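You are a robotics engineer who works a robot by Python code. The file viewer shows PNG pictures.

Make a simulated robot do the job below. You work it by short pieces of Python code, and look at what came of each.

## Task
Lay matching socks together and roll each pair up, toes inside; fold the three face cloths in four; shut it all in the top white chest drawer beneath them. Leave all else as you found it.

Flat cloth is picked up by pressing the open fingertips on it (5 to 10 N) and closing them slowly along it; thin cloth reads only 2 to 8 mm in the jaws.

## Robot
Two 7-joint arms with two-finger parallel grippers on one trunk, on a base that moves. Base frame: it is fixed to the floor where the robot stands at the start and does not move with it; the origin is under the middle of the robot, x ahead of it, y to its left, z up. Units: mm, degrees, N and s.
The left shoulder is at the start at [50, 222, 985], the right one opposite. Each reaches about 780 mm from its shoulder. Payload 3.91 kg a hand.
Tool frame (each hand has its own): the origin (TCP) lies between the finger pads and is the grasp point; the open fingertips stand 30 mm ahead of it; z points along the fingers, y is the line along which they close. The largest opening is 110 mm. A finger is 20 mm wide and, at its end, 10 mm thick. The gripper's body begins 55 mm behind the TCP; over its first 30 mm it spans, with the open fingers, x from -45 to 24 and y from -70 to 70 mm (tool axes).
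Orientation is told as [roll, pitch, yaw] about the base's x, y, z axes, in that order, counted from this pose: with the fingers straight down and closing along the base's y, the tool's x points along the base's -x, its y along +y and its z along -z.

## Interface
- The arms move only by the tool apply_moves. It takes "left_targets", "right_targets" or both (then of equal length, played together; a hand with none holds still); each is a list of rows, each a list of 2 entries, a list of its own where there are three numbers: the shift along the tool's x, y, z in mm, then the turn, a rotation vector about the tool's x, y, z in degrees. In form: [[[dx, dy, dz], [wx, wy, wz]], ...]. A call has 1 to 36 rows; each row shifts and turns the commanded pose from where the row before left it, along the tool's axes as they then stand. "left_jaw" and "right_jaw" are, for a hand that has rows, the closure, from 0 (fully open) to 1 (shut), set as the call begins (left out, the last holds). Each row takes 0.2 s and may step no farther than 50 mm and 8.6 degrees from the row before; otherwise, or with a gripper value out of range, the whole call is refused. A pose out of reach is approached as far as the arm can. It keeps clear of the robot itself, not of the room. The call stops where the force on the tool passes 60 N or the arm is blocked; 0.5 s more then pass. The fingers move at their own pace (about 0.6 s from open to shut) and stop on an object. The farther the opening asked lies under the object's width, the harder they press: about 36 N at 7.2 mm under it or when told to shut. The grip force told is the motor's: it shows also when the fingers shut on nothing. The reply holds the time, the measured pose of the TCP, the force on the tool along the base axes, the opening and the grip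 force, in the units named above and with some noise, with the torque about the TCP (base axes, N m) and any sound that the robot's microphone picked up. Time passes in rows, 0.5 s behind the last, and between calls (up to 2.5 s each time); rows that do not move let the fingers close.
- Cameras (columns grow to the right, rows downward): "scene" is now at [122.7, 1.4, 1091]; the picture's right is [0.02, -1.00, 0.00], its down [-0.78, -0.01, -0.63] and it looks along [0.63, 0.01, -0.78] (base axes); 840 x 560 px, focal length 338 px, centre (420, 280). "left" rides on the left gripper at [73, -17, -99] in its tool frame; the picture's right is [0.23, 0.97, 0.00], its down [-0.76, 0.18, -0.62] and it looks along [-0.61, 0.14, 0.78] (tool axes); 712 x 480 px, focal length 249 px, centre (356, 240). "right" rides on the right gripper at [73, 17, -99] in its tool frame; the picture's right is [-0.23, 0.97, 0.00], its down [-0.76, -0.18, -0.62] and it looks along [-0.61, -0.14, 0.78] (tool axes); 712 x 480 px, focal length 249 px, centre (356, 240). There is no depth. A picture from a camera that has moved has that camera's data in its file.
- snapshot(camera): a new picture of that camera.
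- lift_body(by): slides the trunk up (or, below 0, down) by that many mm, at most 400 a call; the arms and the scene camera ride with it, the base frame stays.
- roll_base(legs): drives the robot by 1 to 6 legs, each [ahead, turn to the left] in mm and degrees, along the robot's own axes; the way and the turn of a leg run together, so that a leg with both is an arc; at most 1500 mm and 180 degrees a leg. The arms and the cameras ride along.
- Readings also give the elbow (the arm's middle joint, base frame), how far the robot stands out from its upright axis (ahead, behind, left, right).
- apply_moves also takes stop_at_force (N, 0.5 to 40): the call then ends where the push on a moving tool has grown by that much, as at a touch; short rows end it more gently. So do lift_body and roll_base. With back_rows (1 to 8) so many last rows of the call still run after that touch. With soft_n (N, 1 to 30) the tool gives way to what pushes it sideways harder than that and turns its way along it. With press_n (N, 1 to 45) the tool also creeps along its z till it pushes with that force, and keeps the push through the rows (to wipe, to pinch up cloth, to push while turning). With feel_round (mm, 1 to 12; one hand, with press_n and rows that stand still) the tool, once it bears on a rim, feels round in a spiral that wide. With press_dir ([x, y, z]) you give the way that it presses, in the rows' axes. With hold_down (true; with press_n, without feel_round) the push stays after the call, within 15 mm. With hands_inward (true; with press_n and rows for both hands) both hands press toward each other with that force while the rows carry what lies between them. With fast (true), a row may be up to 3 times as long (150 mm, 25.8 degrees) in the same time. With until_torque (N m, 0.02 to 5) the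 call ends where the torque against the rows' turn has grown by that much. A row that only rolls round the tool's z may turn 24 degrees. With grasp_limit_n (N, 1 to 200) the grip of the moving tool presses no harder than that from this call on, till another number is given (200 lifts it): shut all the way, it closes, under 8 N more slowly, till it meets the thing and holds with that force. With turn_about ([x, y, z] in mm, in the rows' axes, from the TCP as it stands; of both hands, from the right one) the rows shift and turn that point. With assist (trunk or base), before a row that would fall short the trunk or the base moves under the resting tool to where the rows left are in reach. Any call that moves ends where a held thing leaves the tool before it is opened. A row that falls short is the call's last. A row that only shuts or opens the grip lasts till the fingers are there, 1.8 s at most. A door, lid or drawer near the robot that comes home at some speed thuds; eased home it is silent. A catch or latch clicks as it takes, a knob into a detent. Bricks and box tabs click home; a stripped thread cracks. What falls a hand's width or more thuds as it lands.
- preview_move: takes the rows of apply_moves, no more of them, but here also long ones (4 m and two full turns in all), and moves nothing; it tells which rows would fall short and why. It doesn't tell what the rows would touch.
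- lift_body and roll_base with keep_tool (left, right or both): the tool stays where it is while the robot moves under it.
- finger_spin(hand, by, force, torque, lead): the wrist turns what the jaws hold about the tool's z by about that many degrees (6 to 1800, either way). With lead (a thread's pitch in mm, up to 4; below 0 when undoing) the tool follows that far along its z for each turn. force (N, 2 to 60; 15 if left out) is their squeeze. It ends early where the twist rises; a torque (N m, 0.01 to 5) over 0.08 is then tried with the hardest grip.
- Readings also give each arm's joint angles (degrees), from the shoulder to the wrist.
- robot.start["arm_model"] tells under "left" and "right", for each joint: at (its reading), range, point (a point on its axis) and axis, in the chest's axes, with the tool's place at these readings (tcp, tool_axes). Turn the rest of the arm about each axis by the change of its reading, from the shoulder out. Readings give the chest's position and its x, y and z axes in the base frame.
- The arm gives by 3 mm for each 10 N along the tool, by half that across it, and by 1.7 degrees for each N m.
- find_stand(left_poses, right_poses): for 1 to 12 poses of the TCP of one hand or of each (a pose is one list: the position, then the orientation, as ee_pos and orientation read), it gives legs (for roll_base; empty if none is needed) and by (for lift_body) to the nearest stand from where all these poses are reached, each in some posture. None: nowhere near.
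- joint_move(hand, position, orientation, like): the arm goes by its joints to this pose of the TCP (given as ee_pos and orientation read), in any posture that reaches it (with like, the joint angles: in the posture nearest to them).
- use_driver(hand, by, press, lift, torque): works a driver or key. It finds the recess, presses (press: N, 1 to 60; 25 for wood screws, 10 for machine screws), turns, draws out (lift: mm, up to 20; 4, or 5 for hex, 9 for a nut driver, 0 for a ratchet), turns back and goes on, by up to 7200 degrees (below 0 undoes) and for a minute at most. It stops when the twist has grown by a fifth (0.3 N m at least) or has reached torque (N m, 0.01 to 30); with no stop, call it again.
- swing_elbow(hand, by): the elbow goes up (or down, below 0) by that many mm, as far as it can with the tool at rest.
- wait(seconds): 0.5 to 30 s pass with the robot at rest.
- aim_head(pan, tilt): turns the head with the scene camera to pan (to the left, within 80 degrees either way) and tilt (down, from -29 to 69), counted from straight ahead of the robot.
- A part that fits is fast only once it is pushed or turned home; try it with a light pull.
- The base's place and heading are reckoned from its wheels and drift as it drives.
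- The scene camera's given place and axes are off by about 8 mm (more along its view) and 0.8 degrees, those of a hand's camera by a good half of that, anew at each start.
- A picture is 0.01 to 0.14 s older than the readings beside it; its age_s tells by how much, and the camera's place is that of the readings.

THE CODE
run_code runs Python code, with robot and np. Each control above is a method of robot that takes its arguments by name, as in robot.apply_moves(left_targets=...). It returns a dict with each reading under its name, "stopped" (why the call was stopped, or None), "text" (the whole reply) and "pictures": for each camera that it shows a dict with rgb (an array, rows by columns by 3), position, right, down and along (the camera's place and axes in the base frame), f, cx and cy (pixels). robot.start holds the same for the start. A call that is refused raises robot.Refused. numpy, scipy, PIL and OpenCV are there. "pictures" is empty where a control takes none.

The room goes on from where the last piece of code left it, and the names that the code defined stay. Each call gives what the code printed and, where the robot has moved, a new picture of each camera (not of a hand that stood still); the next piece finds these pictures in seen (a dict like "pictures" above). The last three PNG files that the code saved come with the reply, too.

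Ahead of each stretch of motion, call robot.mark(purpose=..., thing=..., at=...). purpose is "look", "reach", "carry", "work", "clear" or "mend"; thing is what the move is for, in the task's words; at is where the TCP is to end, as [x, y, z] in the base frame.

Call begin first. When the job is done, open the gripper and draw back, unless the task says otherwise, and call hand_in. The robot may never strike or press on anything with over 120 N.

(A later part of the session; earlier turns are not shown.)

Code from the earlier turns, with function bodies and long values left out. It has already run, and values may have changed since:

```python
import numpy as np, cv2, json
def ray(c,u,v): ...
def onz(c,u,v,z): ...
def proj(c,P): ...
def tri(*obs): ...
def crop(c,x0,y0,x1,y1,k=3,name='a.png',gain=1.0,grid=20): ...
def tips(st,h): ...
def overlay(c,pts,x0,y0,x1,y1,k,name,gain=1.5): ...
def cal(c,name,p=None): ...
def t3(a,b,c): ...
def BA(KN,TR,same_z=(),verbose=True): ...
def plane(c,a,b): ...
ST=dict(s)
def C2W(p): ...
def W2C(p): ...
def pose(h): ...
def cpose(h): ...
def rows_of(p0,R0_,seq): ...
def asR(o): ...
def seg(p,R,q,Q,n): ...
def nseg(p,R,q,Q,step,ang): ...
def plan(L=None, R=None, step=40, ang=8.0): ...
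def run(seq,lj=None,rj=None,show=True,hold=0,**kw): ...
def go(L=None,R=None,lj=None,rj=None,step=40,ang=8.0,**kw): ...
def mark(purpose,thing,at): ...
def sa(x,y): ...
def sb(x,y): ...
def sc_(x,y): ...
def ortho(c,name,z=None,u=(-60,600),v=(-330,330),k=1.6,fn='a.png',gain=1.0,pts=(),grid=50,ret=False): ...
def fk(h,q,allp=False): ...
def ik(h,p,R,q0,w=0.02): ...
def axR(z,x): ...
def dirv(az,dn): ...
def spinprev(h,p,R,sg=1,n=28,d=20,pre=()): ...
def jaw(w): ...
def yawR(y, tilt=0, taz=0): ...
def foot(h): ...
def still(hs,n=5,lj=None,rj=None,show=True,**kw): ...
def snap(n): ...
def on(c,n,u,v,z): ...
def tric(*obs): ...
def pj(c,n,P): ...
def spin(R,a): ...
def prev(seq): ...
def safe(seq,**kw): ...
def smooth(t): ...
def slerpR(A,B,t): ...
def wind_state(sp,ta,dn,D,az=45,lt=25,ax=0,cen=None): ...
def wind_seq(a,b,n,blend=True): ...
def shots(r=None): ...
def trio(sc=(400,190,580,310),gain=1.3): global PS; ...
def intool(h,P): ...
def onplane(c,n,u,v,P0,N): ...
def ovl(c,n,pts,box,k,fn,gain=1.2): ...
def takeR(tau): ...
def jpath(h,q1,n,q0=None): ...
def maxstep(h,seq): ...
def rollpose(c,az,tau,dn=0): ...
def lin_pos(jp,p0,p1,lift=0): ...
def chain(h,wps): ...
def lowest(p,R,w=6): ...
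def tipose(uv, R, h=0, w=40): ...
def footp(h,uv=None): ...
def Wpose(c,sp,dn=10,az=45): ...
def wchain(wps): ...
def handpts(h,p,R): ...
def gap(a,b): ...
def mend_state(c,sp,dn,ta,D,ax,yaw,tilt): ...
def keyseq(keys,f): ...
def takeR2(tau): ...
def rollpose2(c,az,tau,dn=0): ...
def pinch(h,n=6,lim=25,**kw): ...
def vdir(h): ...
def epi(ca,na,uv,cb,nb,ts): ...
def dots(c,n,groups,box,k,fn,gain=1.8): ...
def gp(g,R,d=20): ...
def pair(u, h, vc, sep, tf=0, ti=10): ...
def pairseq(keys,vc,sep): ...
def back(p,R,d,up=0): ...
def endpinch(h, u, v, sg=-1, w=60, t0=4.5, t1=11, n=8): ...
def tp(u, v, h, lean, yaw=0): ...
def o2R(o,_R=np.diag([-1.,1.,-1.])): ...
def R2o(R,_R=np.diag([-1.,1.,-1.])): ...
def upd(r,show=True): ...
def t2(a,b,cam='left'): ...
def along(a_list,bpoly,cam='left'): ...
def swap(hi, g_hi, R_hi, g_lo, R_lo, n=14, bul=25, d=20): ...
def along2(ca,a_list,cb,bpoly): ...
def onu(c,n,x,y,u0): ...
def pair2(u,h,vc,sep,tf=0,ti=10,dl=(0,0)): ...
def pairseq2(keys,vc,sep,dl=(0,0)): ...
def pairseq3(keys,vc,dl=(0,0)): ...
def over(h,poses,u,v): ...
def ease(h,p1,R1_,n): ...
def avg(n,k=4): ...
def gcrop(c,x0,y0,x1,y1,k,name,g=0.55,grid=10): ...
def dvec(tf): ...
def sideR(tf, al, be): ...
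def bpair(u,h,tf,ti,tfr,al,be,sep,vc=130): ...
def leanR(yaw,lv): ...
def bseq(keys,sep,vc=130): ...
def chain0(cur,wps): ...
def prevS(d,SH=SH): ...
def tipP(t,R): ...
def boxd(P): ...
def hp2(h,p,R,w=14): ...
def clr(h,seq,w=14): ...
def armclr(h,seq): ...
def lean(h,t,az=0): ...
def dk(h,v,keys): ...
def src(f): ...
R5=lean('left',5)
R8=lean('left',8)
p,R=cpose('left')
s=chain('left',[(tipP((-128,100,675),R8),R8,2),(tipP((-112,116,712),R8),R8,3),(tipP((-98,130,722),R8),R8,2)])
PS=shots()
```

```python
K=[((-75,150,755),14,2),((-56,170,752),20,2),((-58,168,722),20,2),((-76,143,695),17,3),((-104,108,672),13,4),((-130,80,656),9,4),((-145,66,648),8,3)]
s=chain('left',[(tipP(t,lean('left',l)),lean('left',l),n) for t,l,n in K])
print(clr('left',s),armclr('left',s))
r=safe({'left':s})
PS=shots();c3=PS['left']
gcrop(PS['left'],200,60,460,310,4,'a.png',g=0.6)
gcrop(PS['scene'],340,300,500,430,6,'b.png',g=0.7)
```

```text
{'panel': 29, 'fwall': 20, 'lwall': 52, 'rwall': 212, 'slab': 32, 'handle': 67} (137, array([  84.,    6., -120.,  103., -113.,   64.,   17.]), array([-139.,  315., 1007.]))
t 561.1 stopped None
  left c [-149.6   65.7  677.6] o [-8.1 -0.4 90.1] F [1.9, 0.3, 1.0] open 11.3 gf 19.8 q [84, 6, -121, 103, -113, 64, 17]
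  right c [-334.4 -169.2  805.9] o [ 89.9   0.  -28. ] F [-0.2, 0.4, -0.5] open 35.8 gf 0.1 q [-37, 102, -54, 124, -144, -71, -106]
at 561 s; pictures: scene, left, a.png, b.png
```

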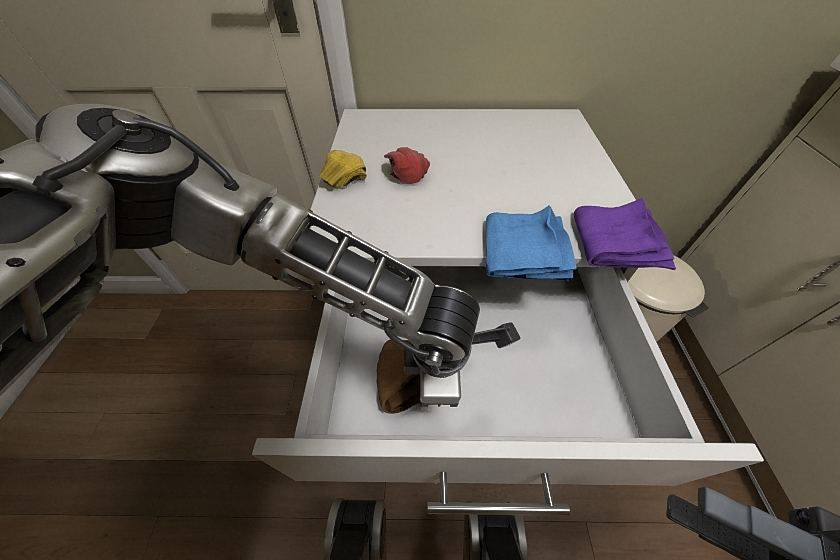

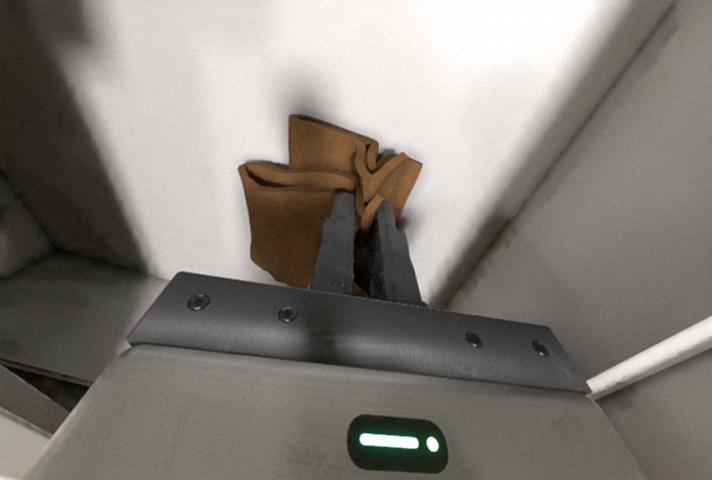

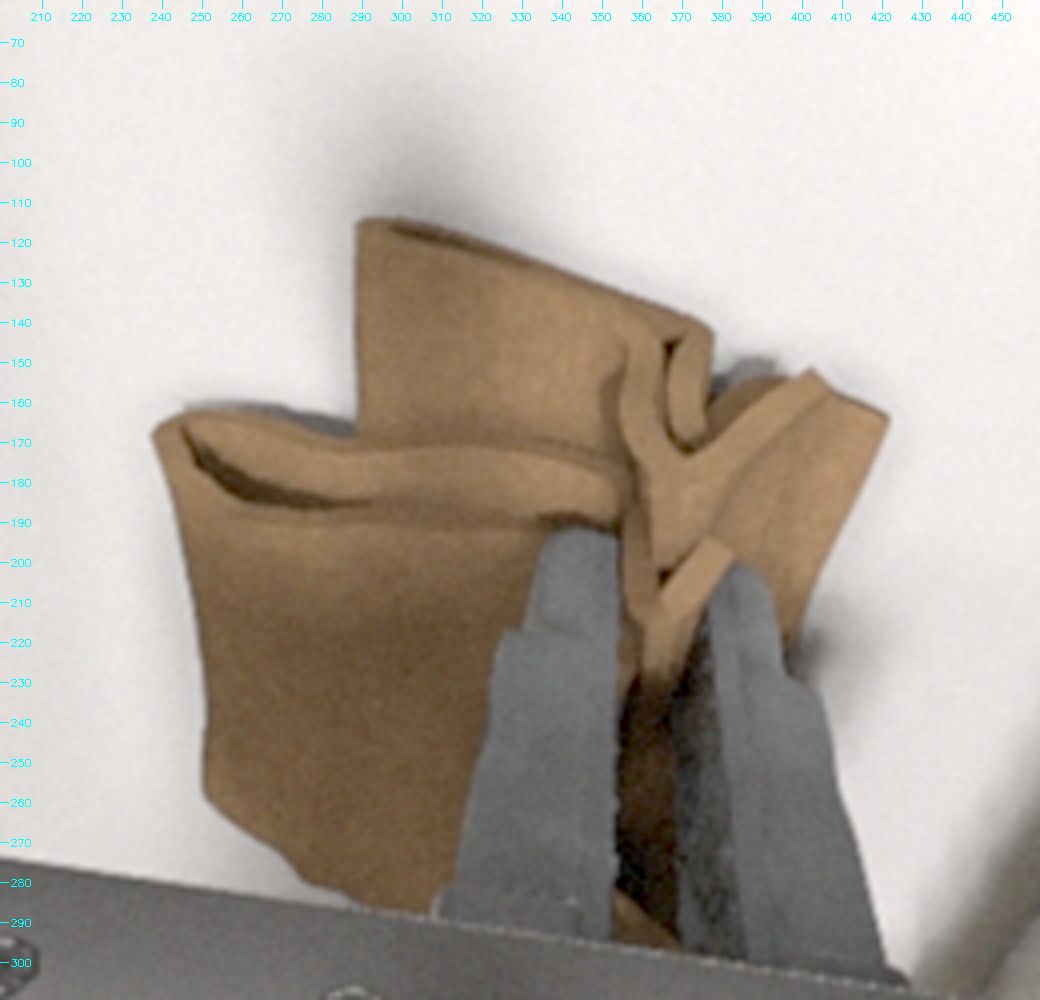

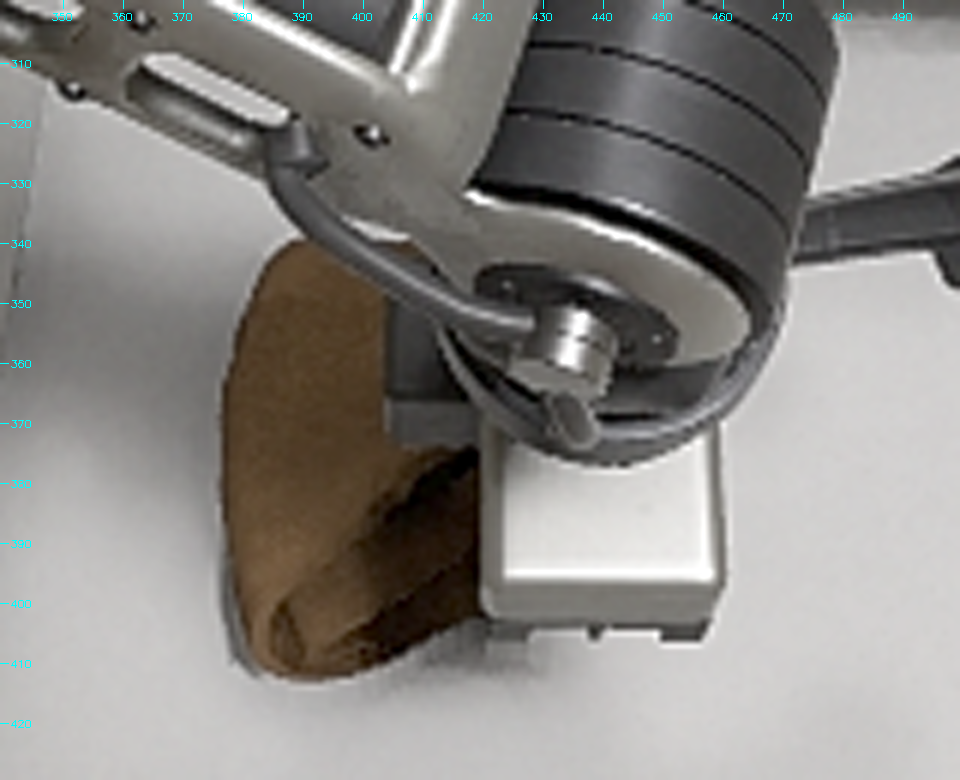

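```python
R6=lean('left',6)
r=run({'left':chain('left',[(tipP((-148,62,641),R6),R6,2),(tipP((-149,61,630),R6),R6,4)])},stop_at_force=5)
p,R=cpose('left');print(p+30*R[:,2])
PS=shots();c3=PS['left']
gcrop(PS['left'],200,60,460,310,4,'a.png',g=0.6)
```

```text
t 562.5 stopped stopped in row 5 (left hand): the force on the tool changed by as much as was asked; the commanded pose now lies on the row's line, as far along as the tool got
  left c [-151.    61.   670.7] o [-6.1 -0.1 90. ] F [1.3, 0.1, 3.2] open 11.3 gf 20.2 q [83, 5, -120, 101, -111, 63, 15]
  right c [-334.5 -169.3  805.8] o [ 89.9   0.  -28. ] F [-0.2, 0.3, -0.5] open 35.8 gf 0.1 q [-37, 102, -54, 124, -144, -71, -106]
   stopped in row 5 (left hand): the force on the tool changed by as much as was asked; the commanded pose now lies on the row's line, as far along as the tool got
[-147.8   61.1  640.9]
at 563 s; pictures: scene, left, a.png
```

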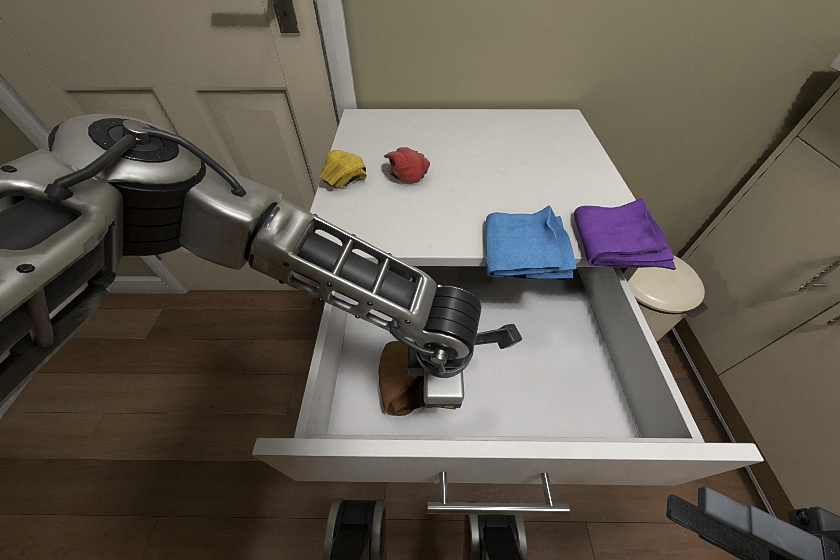

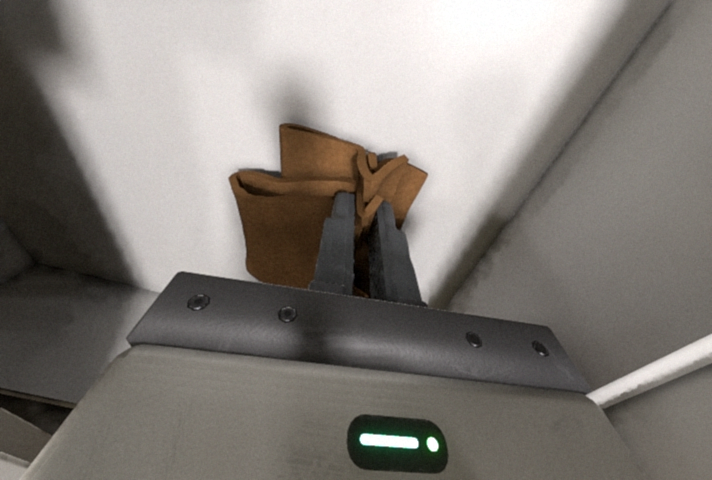

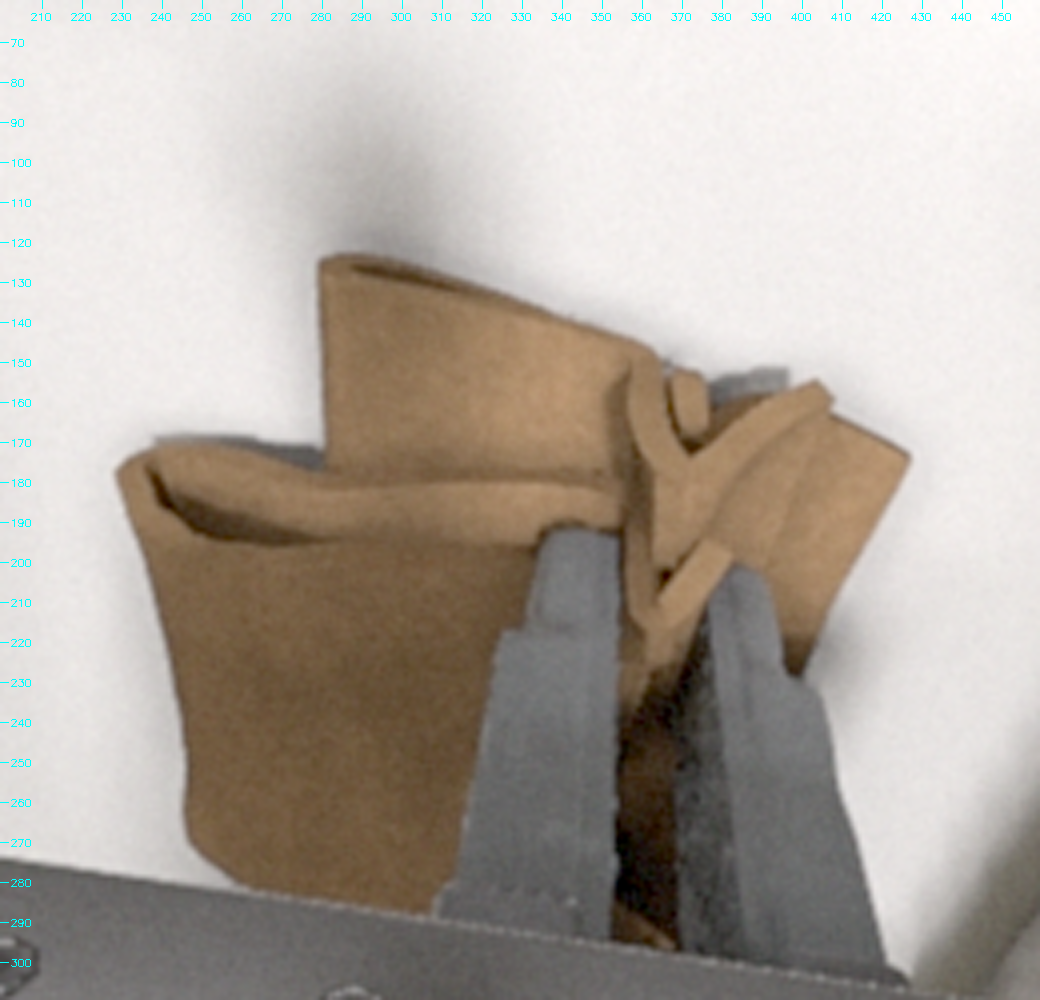

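```python
p,R=cpose('left')
r=run({'left':chain('left',[(p+np.array([-4,0,-3.]),R6,1)])},lj=jaw(26),hold=3,press_n=4,press_dir=vdir('left'))
PS=shots();gcrop(PS['left'],200,60,460,310,3,'a.png',g=0.6)
p,R=cpose('left');print(p+30*R[:,2])
s=chain('left',[(p+np.array([-9,0,-1.]),R6,1)]);print(clr('left',s,60))
r=run({'left':s},lj=jaw(60),hold=2,press_n=4,press_dir=vdir('left'))
p,R=cpose('left');print(p+30*R[:,2])
PS=shots();c3=PS['left']
gcrop(PS['left'],200,60,480,310,4,'b.png',g=0.6)
```

```text
t 563.5 stopped None
  left c [-155.2   61.9  667.9] o [-6.2  0.  90. ] F [2.0, -1.1, 1.8] open 26.4 gf 0.2 q [82, 5, -121, 101, -112, 63, 16]
  right c [-334.4 -169.3  805.9] o [ 89.9   0.  -28. ] F [-0.2, 0.4, -0.6] open 35.8 gf 0.1 q [-37, 102, -54, 124, -143, -71, -106]
[-152.    61.9  638.1]
{'panel': 15, 'fwall': 7, 'lwall': 125, 'rwall': 206, 'slab': 96, 'handle': 52}
t 564.6 stopped None
  left c [-163.8   61.7  665.3] o [-5.7  0.  90. ] F [1.8, -1.2, 1.8] open 60.2 gf 0.4 q [82, 5, -121, 102, -112, 63, 17]
  right c [-334.4 -169.3  805.9] o [ 89.9   0.  -28. ] F [-0.1, 0.3, -0.6] open 35.8 gf 0.1 q [-37, 102, -54, 124, -144, -71, -106]
[-160.8   61.7  635.4]
at 565 s; pictures: scene, left, a.png, b.png
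```

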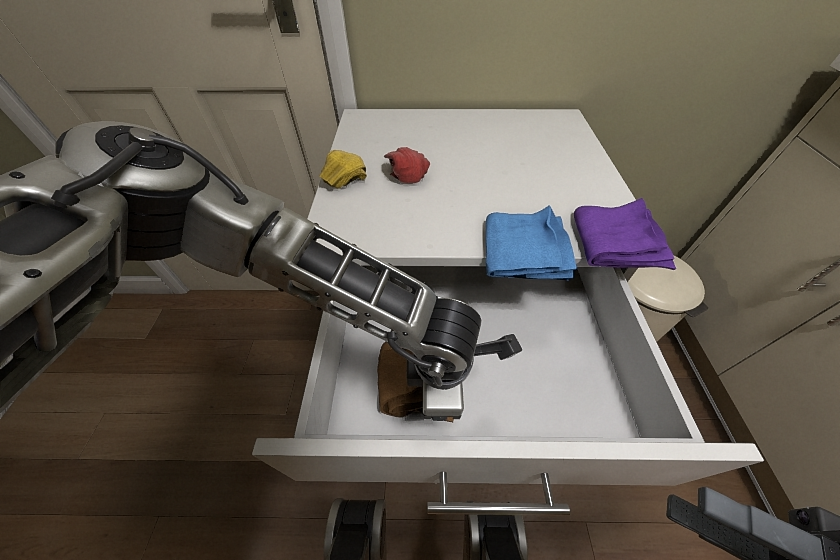

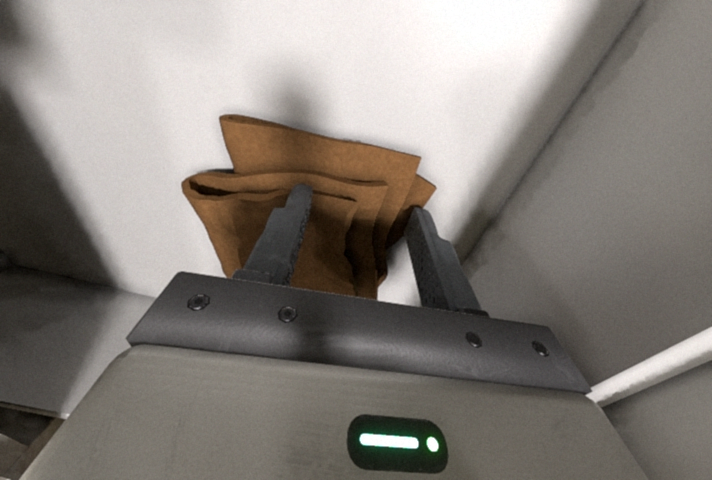

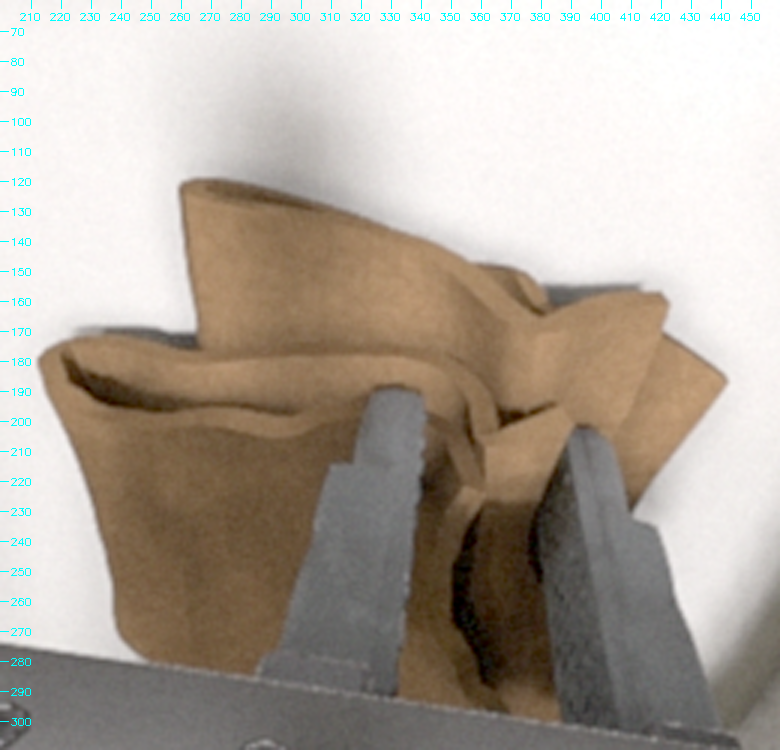

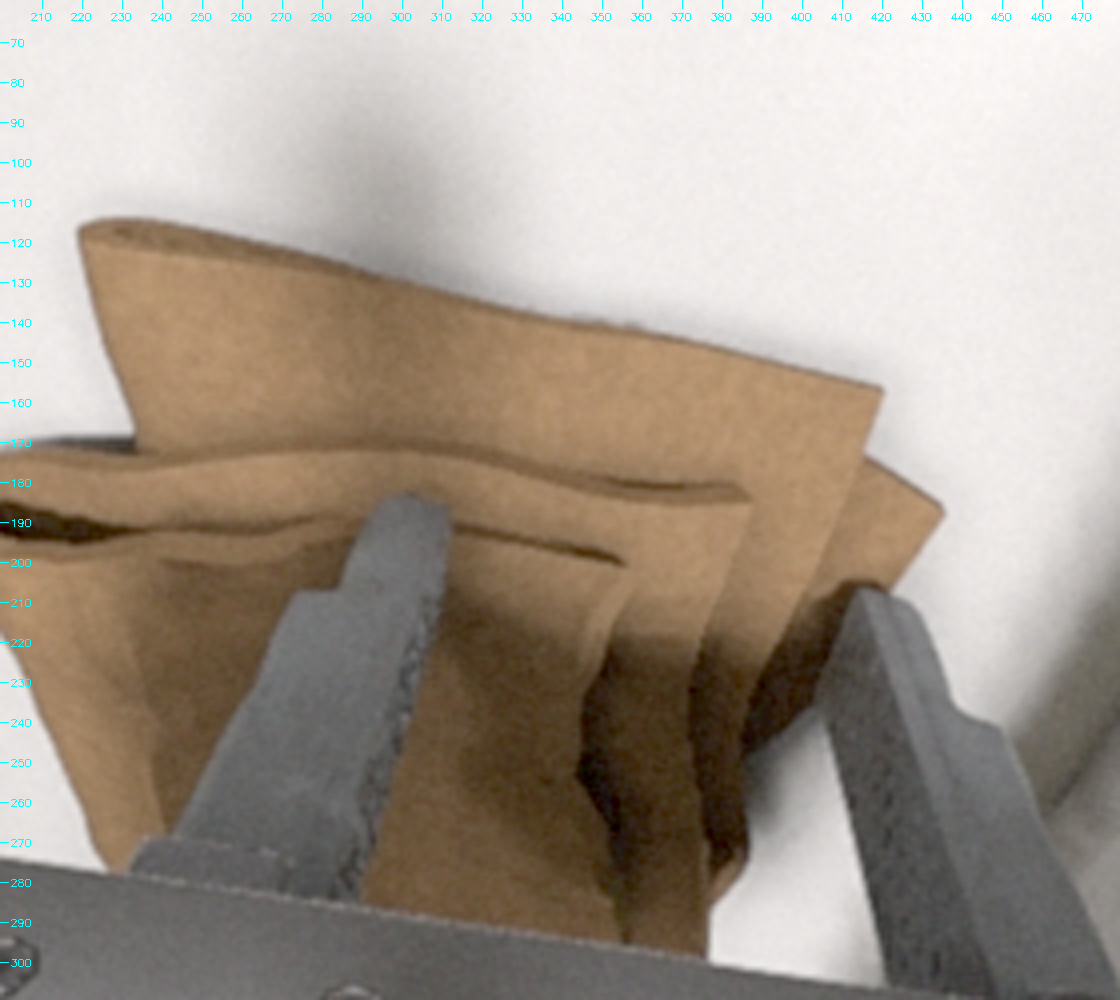

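```python
im=np.mean([PS['left']['rgb'].astype(float)]+[shots()['left']['rgb'].astype(float) for _ in range(3)],0)
cc=dict(c3);cc['rgb']=im.astype(np.uint8)
gcrop(cc,320,140,460,300,6.5,'a.png',g=0.42)
for nm,xy,z in [('L1',(358,202),643),('L2',(387,184),635),('L3',(420.5,156.5),628),('L4',(436,187),624),('low far',(219,117),626),('up far',(181,184),632),('L2e',(372,240),634),('L3e',(386,240),629),('L1e',(345,245),650)]:
    print(nm,on(c3,'left',*xy,z).round())
p,R=cpose('left')
for y in (-30,-40,30,40): print(y,(p+R@np.array([0,y,30.])).round(1))
```

```text
L1 [-157.   52.  643.]
L2 [-170.   41.  635.]
L3 [-184.   24.  628.]
L4 [-200.   40.  624.]
low far [-73.  32. 626.]
up far [-48.  76. 632.]
L2e [-173.   82.  634.]
L3e [-183.   83.  629.]
L1e [-156.   78.  650.]
-30 [-130.9   61.7  638.4]
-40 [-121.    61.7  639.4]
30 [-190.6   61.7  632.5]
40 [-200.6   61.7  631.5]
at 565 s; pictures: a.png
```

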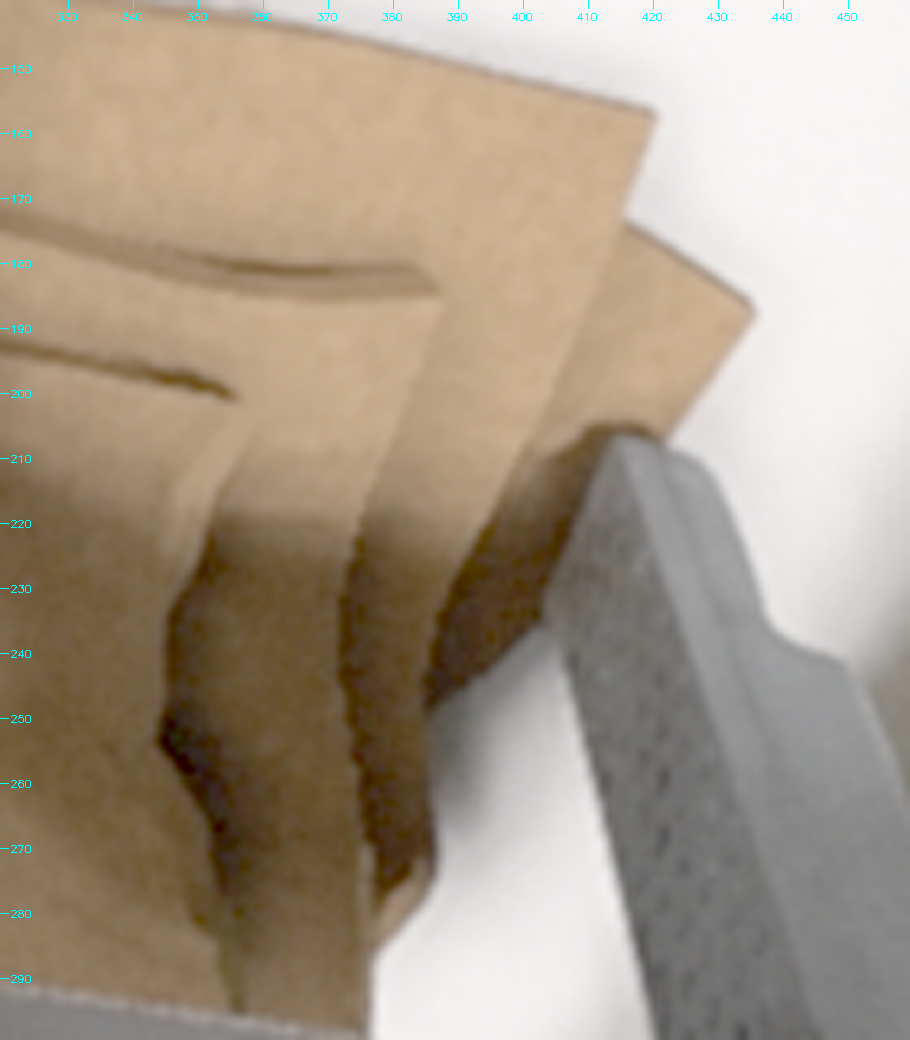

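```python
def innerpose(pt,l,w):
    R=lean('left',l);return (np.array(pt,float)-R@np.array([0,-w/2,30.]),R)
IP=(-131,61.5,638.2)
a=innerpose(IP,1.5,58)
run({'left':chain('left',[a+(1,)])},show=False)
a=innerpose(IP,2.5,46)
r=run({'left':chain('left',[a+(1,)])},lj=jaw(46))
a=innerpose(IP,5.5,44)
r=run({'left':chain('left',[a+(1,)])})
p,R=cpose('left');w=ST['left_opening']
for y in (-w/2,w/2,w/2+10): print(y,(p+R@np.array([0,y,30.])).round(1))
PS=shots();c3=PS['left']
gcrop(c3,280,130,460,300,5.5,'a.png',g=0.45)
```

```text
t 566.3 stopped None
  left c [-155.5   61.   667.5] o [-2.6 -0.4 90.1] F [-0.4, 0.7, 0.9] open 46.3 gf 0.1 q [82, 5, -119, 99, -107, 63, 11]
  right c [-334.4 -169.2  805.9] o [ 89.9   0.  -28. ] F [-0.2, 0.4, -0.7] open 35.8 gf 0.1 q [-37, 102, -54, 124, -144, -71, -106]
t 566.9 stopped None
  left c [-156.2   61.6  666. ] o [-5.7  0.2 90.1] F [0.8, 0.1, 1.8] open 46.3 gf 0.0 q [82, 5, -120, 101, -112, 63, 15]
  right c [-334.5 -169.2  805.9] o [ 89.9   0.  -28. ] F [-0.2, 0.4, -0.6] open 35.8 gf 0.0 q [-37, 102, -54, 124, -144, -71, -106]
-23.15 [-130.2   61.6  638.4]
23.15 [-176.3   61.5  633.8]
33.15 [-186.2   61.5  632.9]
at 567 s; pictures: scene, left, a.png
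```

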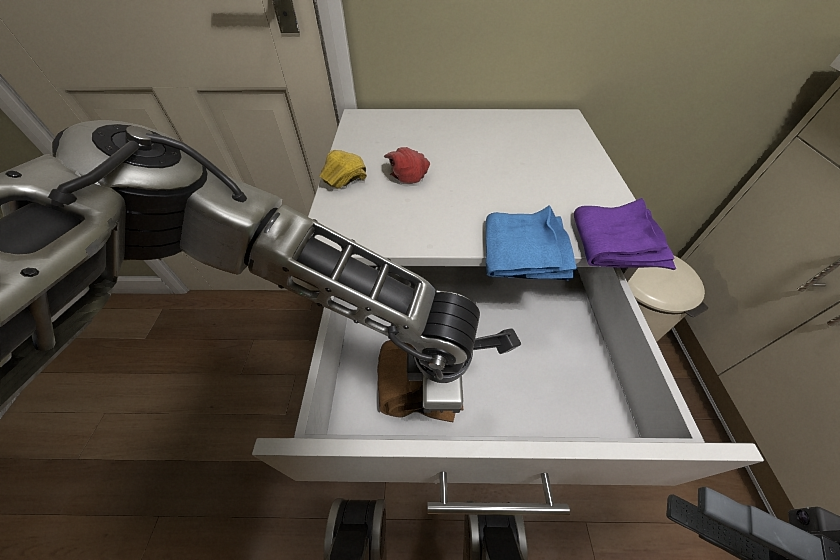

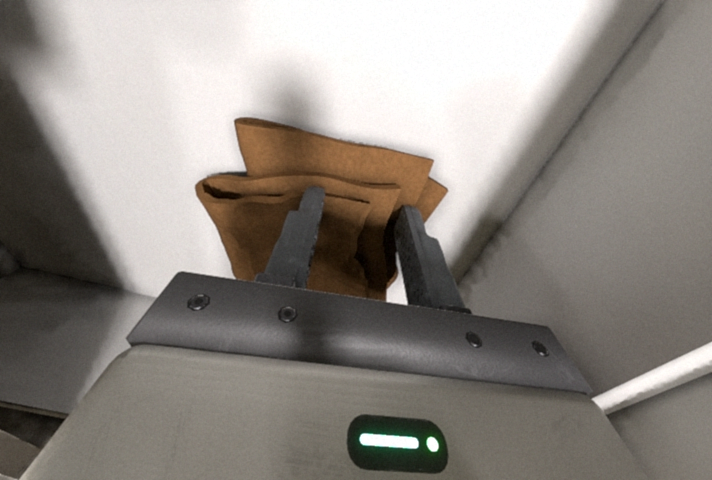

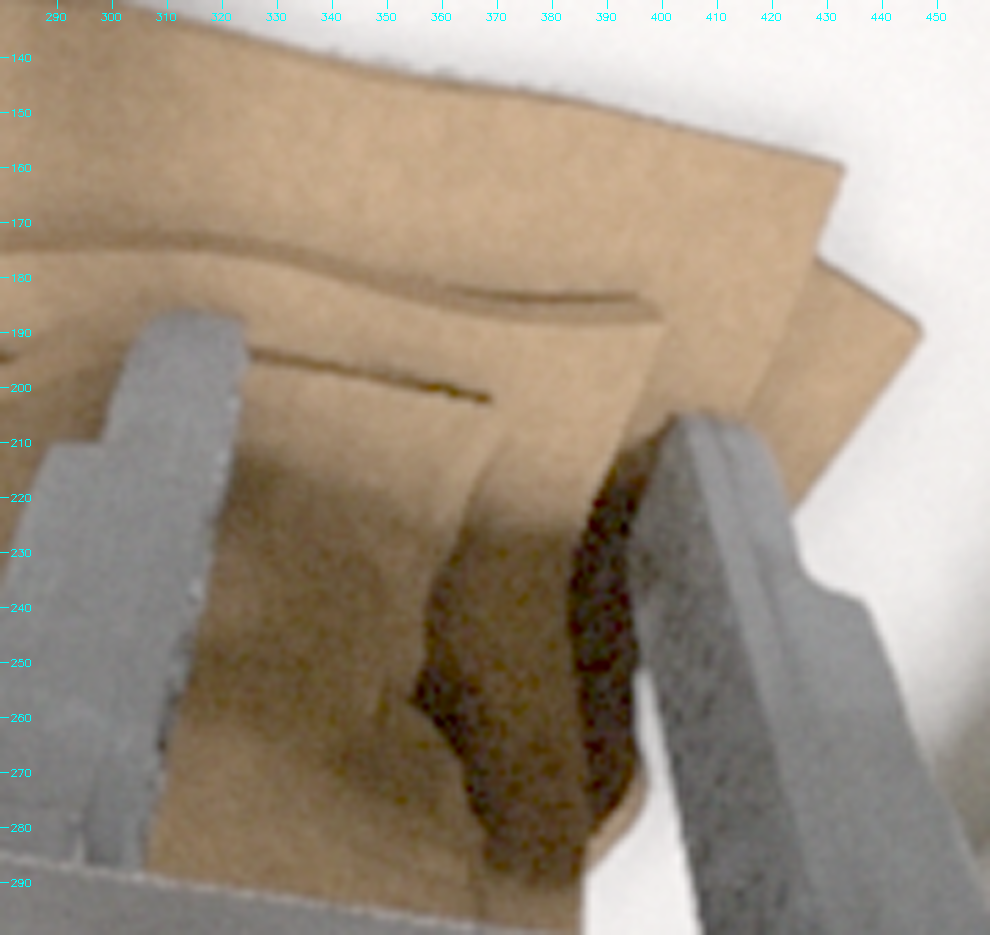

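```python
IP=(-131,61.5,638.4)
a=innerpose(IP,8,29)
r=run({'left':chain('left',[a+(1,)])},lj=jaw(29))
p,R=cpose('left');w=ST['left_opening']
for y in (-w/2,w/2,w/2+10): print(y,(p+R@np.array([0,y,30.])).round(1))
PS=shots();c3=PS['left']
gcrop(c3,280,130,460,300,5.5,'a.png',g=0.45)
```

```text
t 567.9 stopped None
  left c [-149.8   61.6  665.8] o [-7.9  0.1 90.1] F [-0.1, -1.1, 2.6] open 28.6 gf 0.7 q [82, 5, -121, 101, -114, 63, 17]
  right c [-334.5 -169.3  805.9] o [ 89.9   0.  -28. ] F [-0.3, 0.5, -0.5] open 35.8 gf 0.1 q [-37, 102, -54, 124, -144, -71, -106]
-14.3 [-131.5   61.6  638.1]
14.3 [-159.8   61.5  634.1]
24.3 [-169.7   61.5  632.7]
at 568 s; pictures: scene, left, a.png
```

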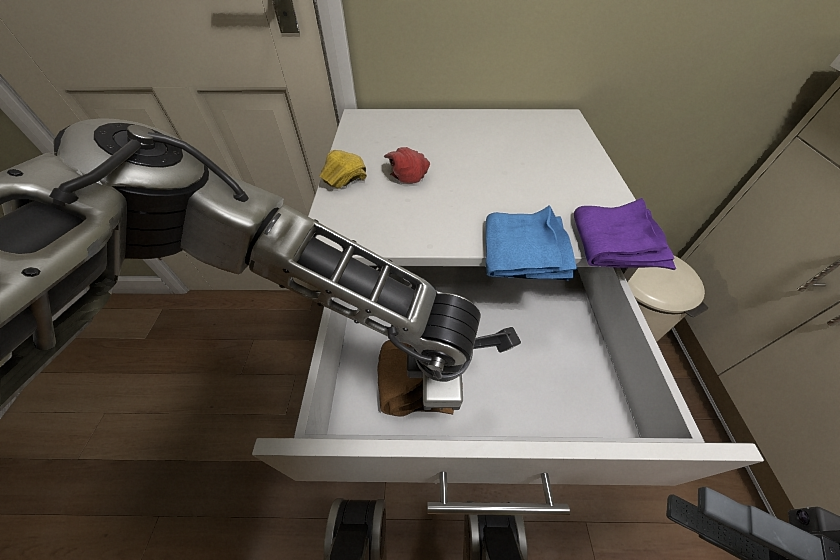

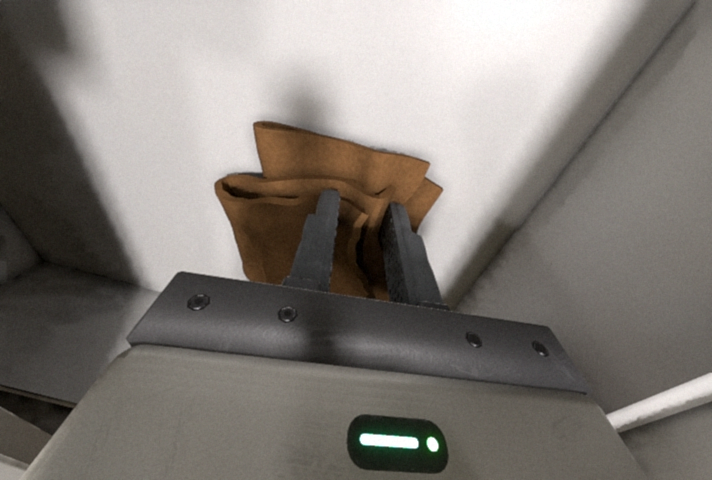

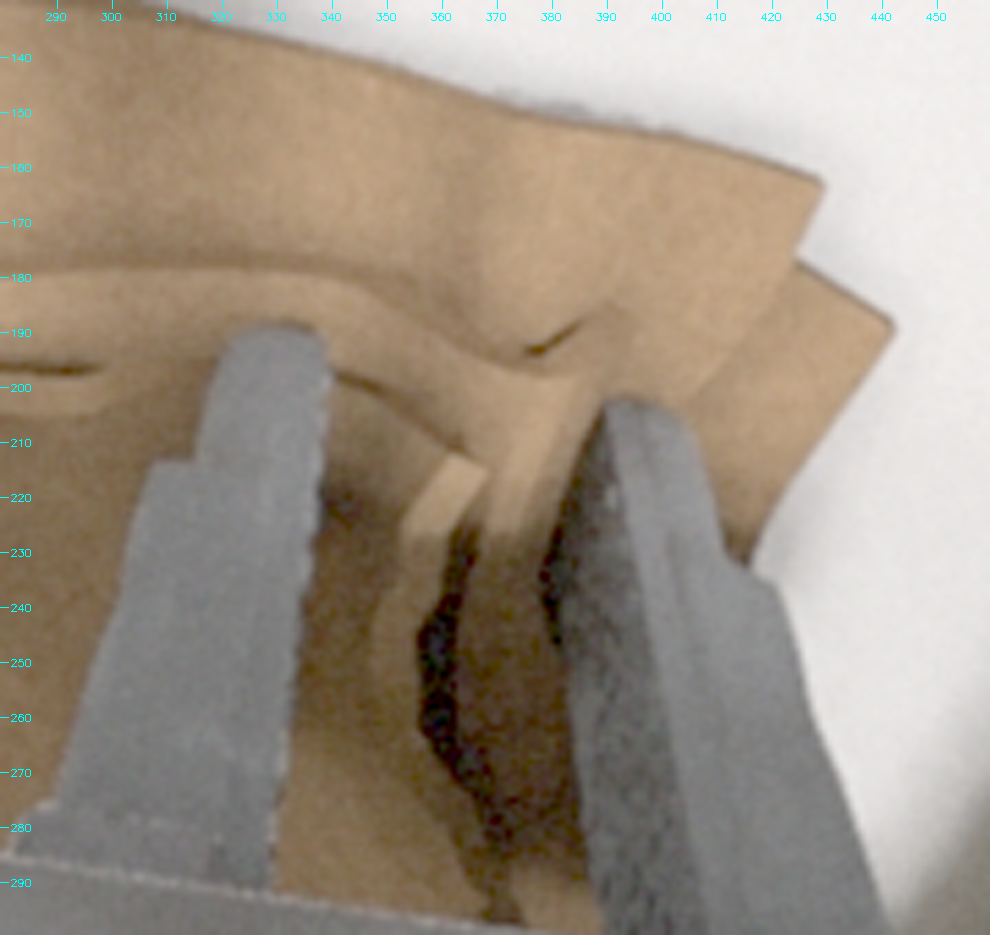

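```python
a=innerpose((-131.5,61.5,639),-6,29)
s=chain('left',[a+(3,)]);print(clr('left',s,30))
r=run({'left':s})
p,R=cpose('left');w=ST['left_opening']
for y in (-w/2,w/2,w/2+10): print(y,(p+R@np.array([0,y,30.])).round(1))
PS=shots();c3=PS['left']
gcrop(c3,280,130,460,300,5.5,'a.png',g=0.45)
```

```text
{'panel': 37, 'fwall': 26, 'lwall': 125, 'rwall': 206, 'slab': 55, 'handle': 69}
t 568.9 stopped None
  left c [-143.1   61.8  670.1] o [ 6.1 -0.2 89.5] F [0.8, -0.5, -0.1] open 28.6 gf 0.1 q [80, 6, -116, 91, -95, 64, -3]
  right c [-334.4 -169.2  805.9] o [ 89.9   0.  -28. ] F [-0.3, 0.4, -0.7] open 35.8 gf 0.1 q [-37, 102, -54, 124, -143, -71, -106]
-14.3 [-132.    61.8  638.8]
14.3 [-160.5   62.   641.8]
24.3 [-170.4   62.1  642.9]
at 569 s; pictures: scene, left, a.png
```

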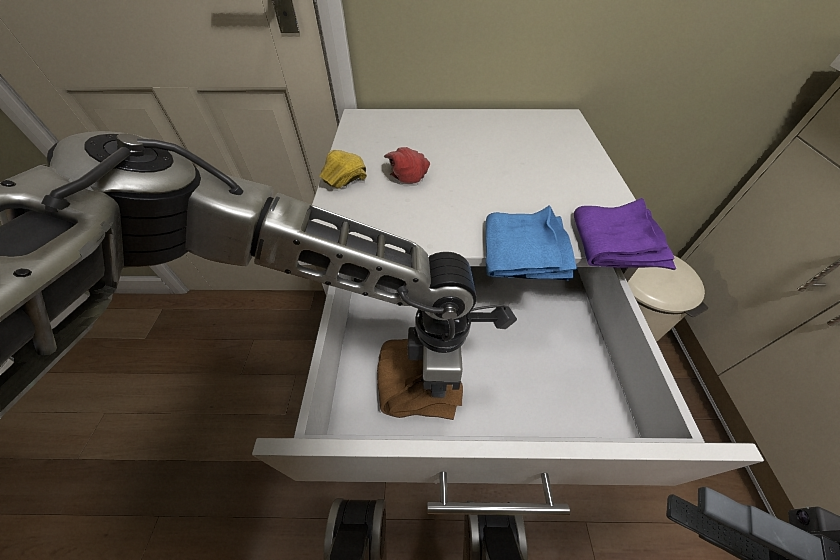

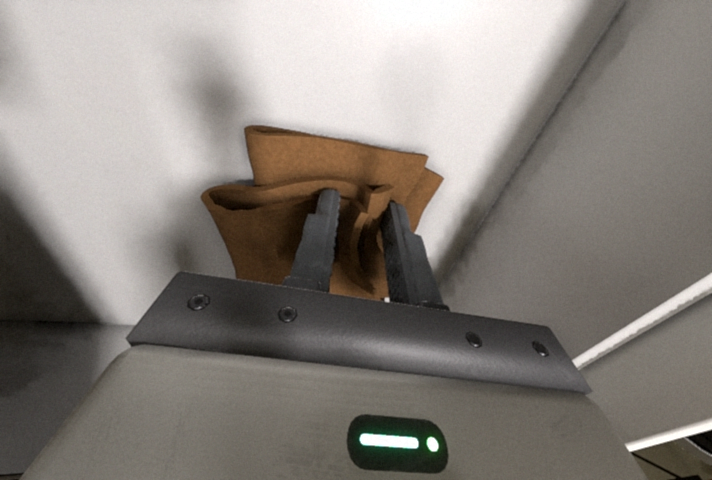

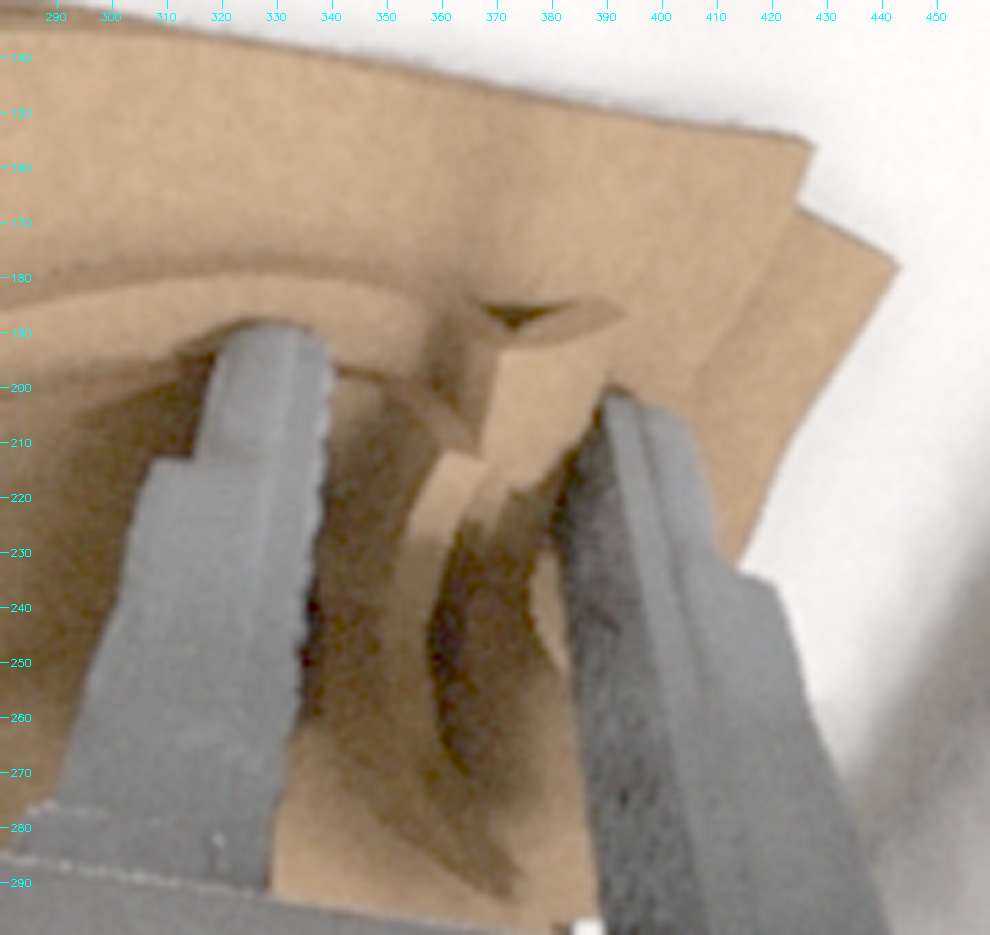

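```python
a=innerpose((-132,61.5,639.8),-7,12)
r=run({'left':chain('left',[a+(2,)])},lj=1,hold=4,grasp_limit_n=20)
p,R=cpose('left')
r=run({'left':chain('left',[(p+np.array([-6,-5,14.]),R,2)])})
PS=shots();c3=PS['left']
gcrop(c3,190,100,460,300,4,'a.png',g=0.5)
for nm,xy,z in []: pass
```

```text
t 570.3 stopped None
  left c [-133.7   61.3  670.7] o [ 7.   0.  90.3] F [0.2, -1.9, 3.2] open 9.8 gf 19.1 q [80, 7, -115, 89, -93, 64, -6]
  right c [-334.5 -169.3  805.9] o [ 89.9   0.  -28. ] F [-0.1, 0.5, -0.6] open 35.8 gf 0.1 q [-37, 102, -54, 124, -144, -71, -106]
t 571.2 stopped None
  left c [-139.8   56.7  684.2] o [ 7.  -0.1 90.3] F [1.4, -0.1, -0.4] open 8.9 gf 22.4 q [81, 6, -114, 91, -92, 66, -4]
  right c [-334.4 -169.2  805.9] o [ 89.9   0.  -28. ] F [-0.2, 0.4, -0.5] open 35.8 gf 0.0 q [-37, 102, -54, 124, -143, -71, -106]
at 571 s; pictures: scene, left, a.png
```

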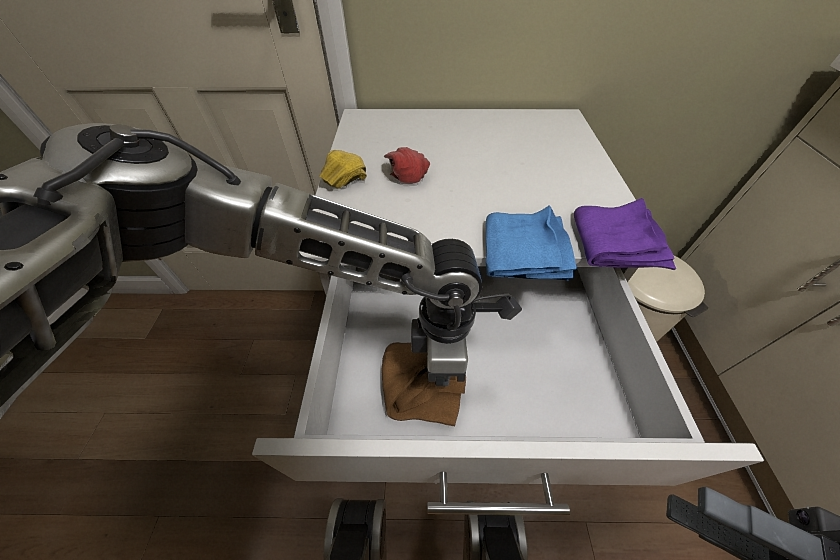

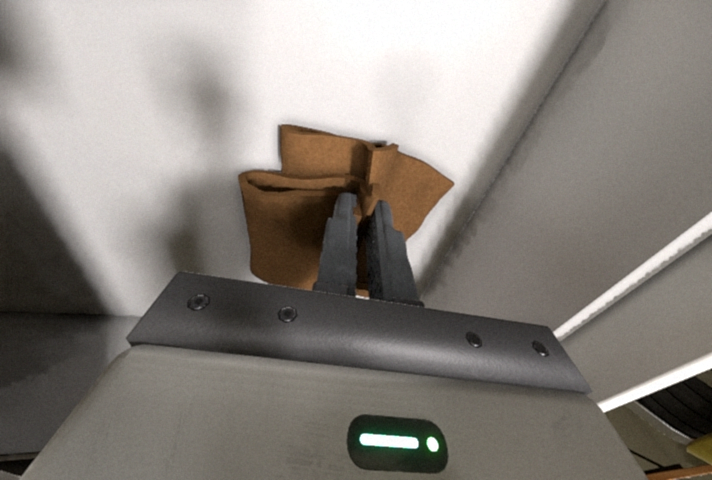

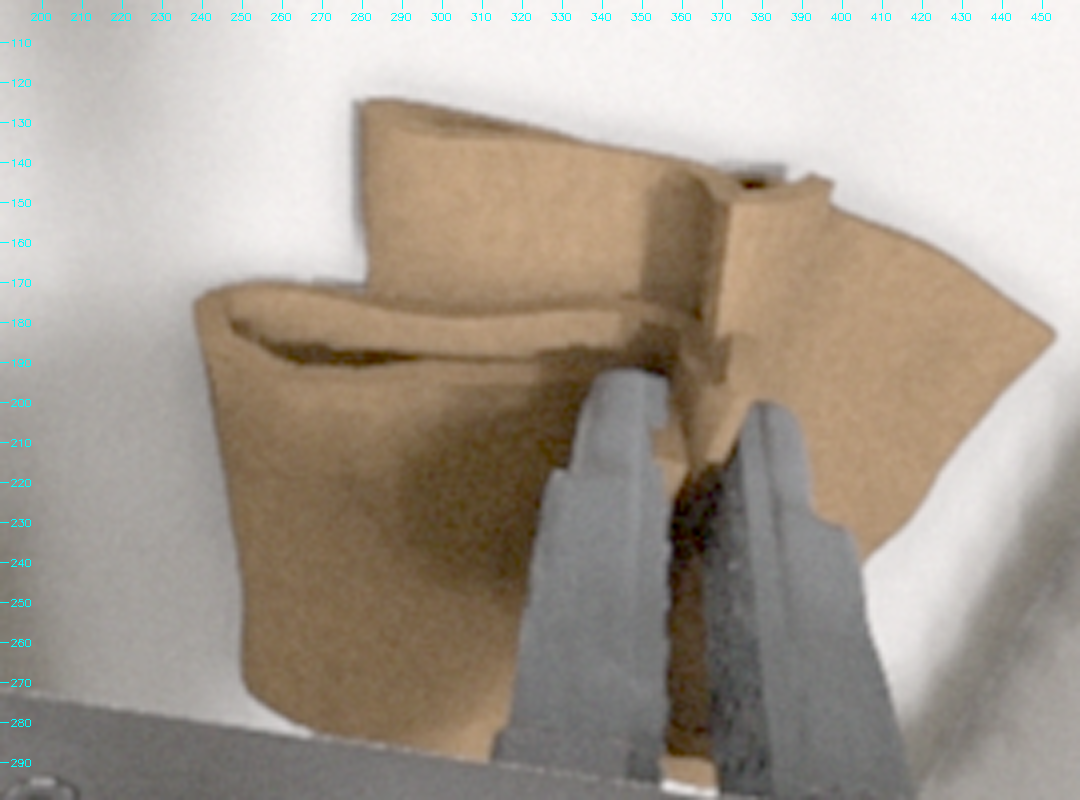

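```python
sc=PS['scene']
for nm,xy,z in [('L3',(396,145),628),('L3',(396,145),640),('L3 ridge',(373,148),640),('L4',(453.5,183),624),('low far',(281,125),626),('up far',(238,175),632)]:
    print(nm,on(c3,'left',*xy,z).round())
gcrop(sc,365,325,485,435,8,'b.png',g=0.6)
gcrop(c3,330,125,430,235,9,'a.png',g=0.6)
```

```text
L3 [-161.   22.  628.]
L3 [-157.   19.  640.]
L3 ridge [-144.   23.  640.]
L4 [-214.   41.  624.]
low far [-93.  25. 626.]
up far [-70.  57. 632.]
at 571 s; pictures: b.png, a.png
```

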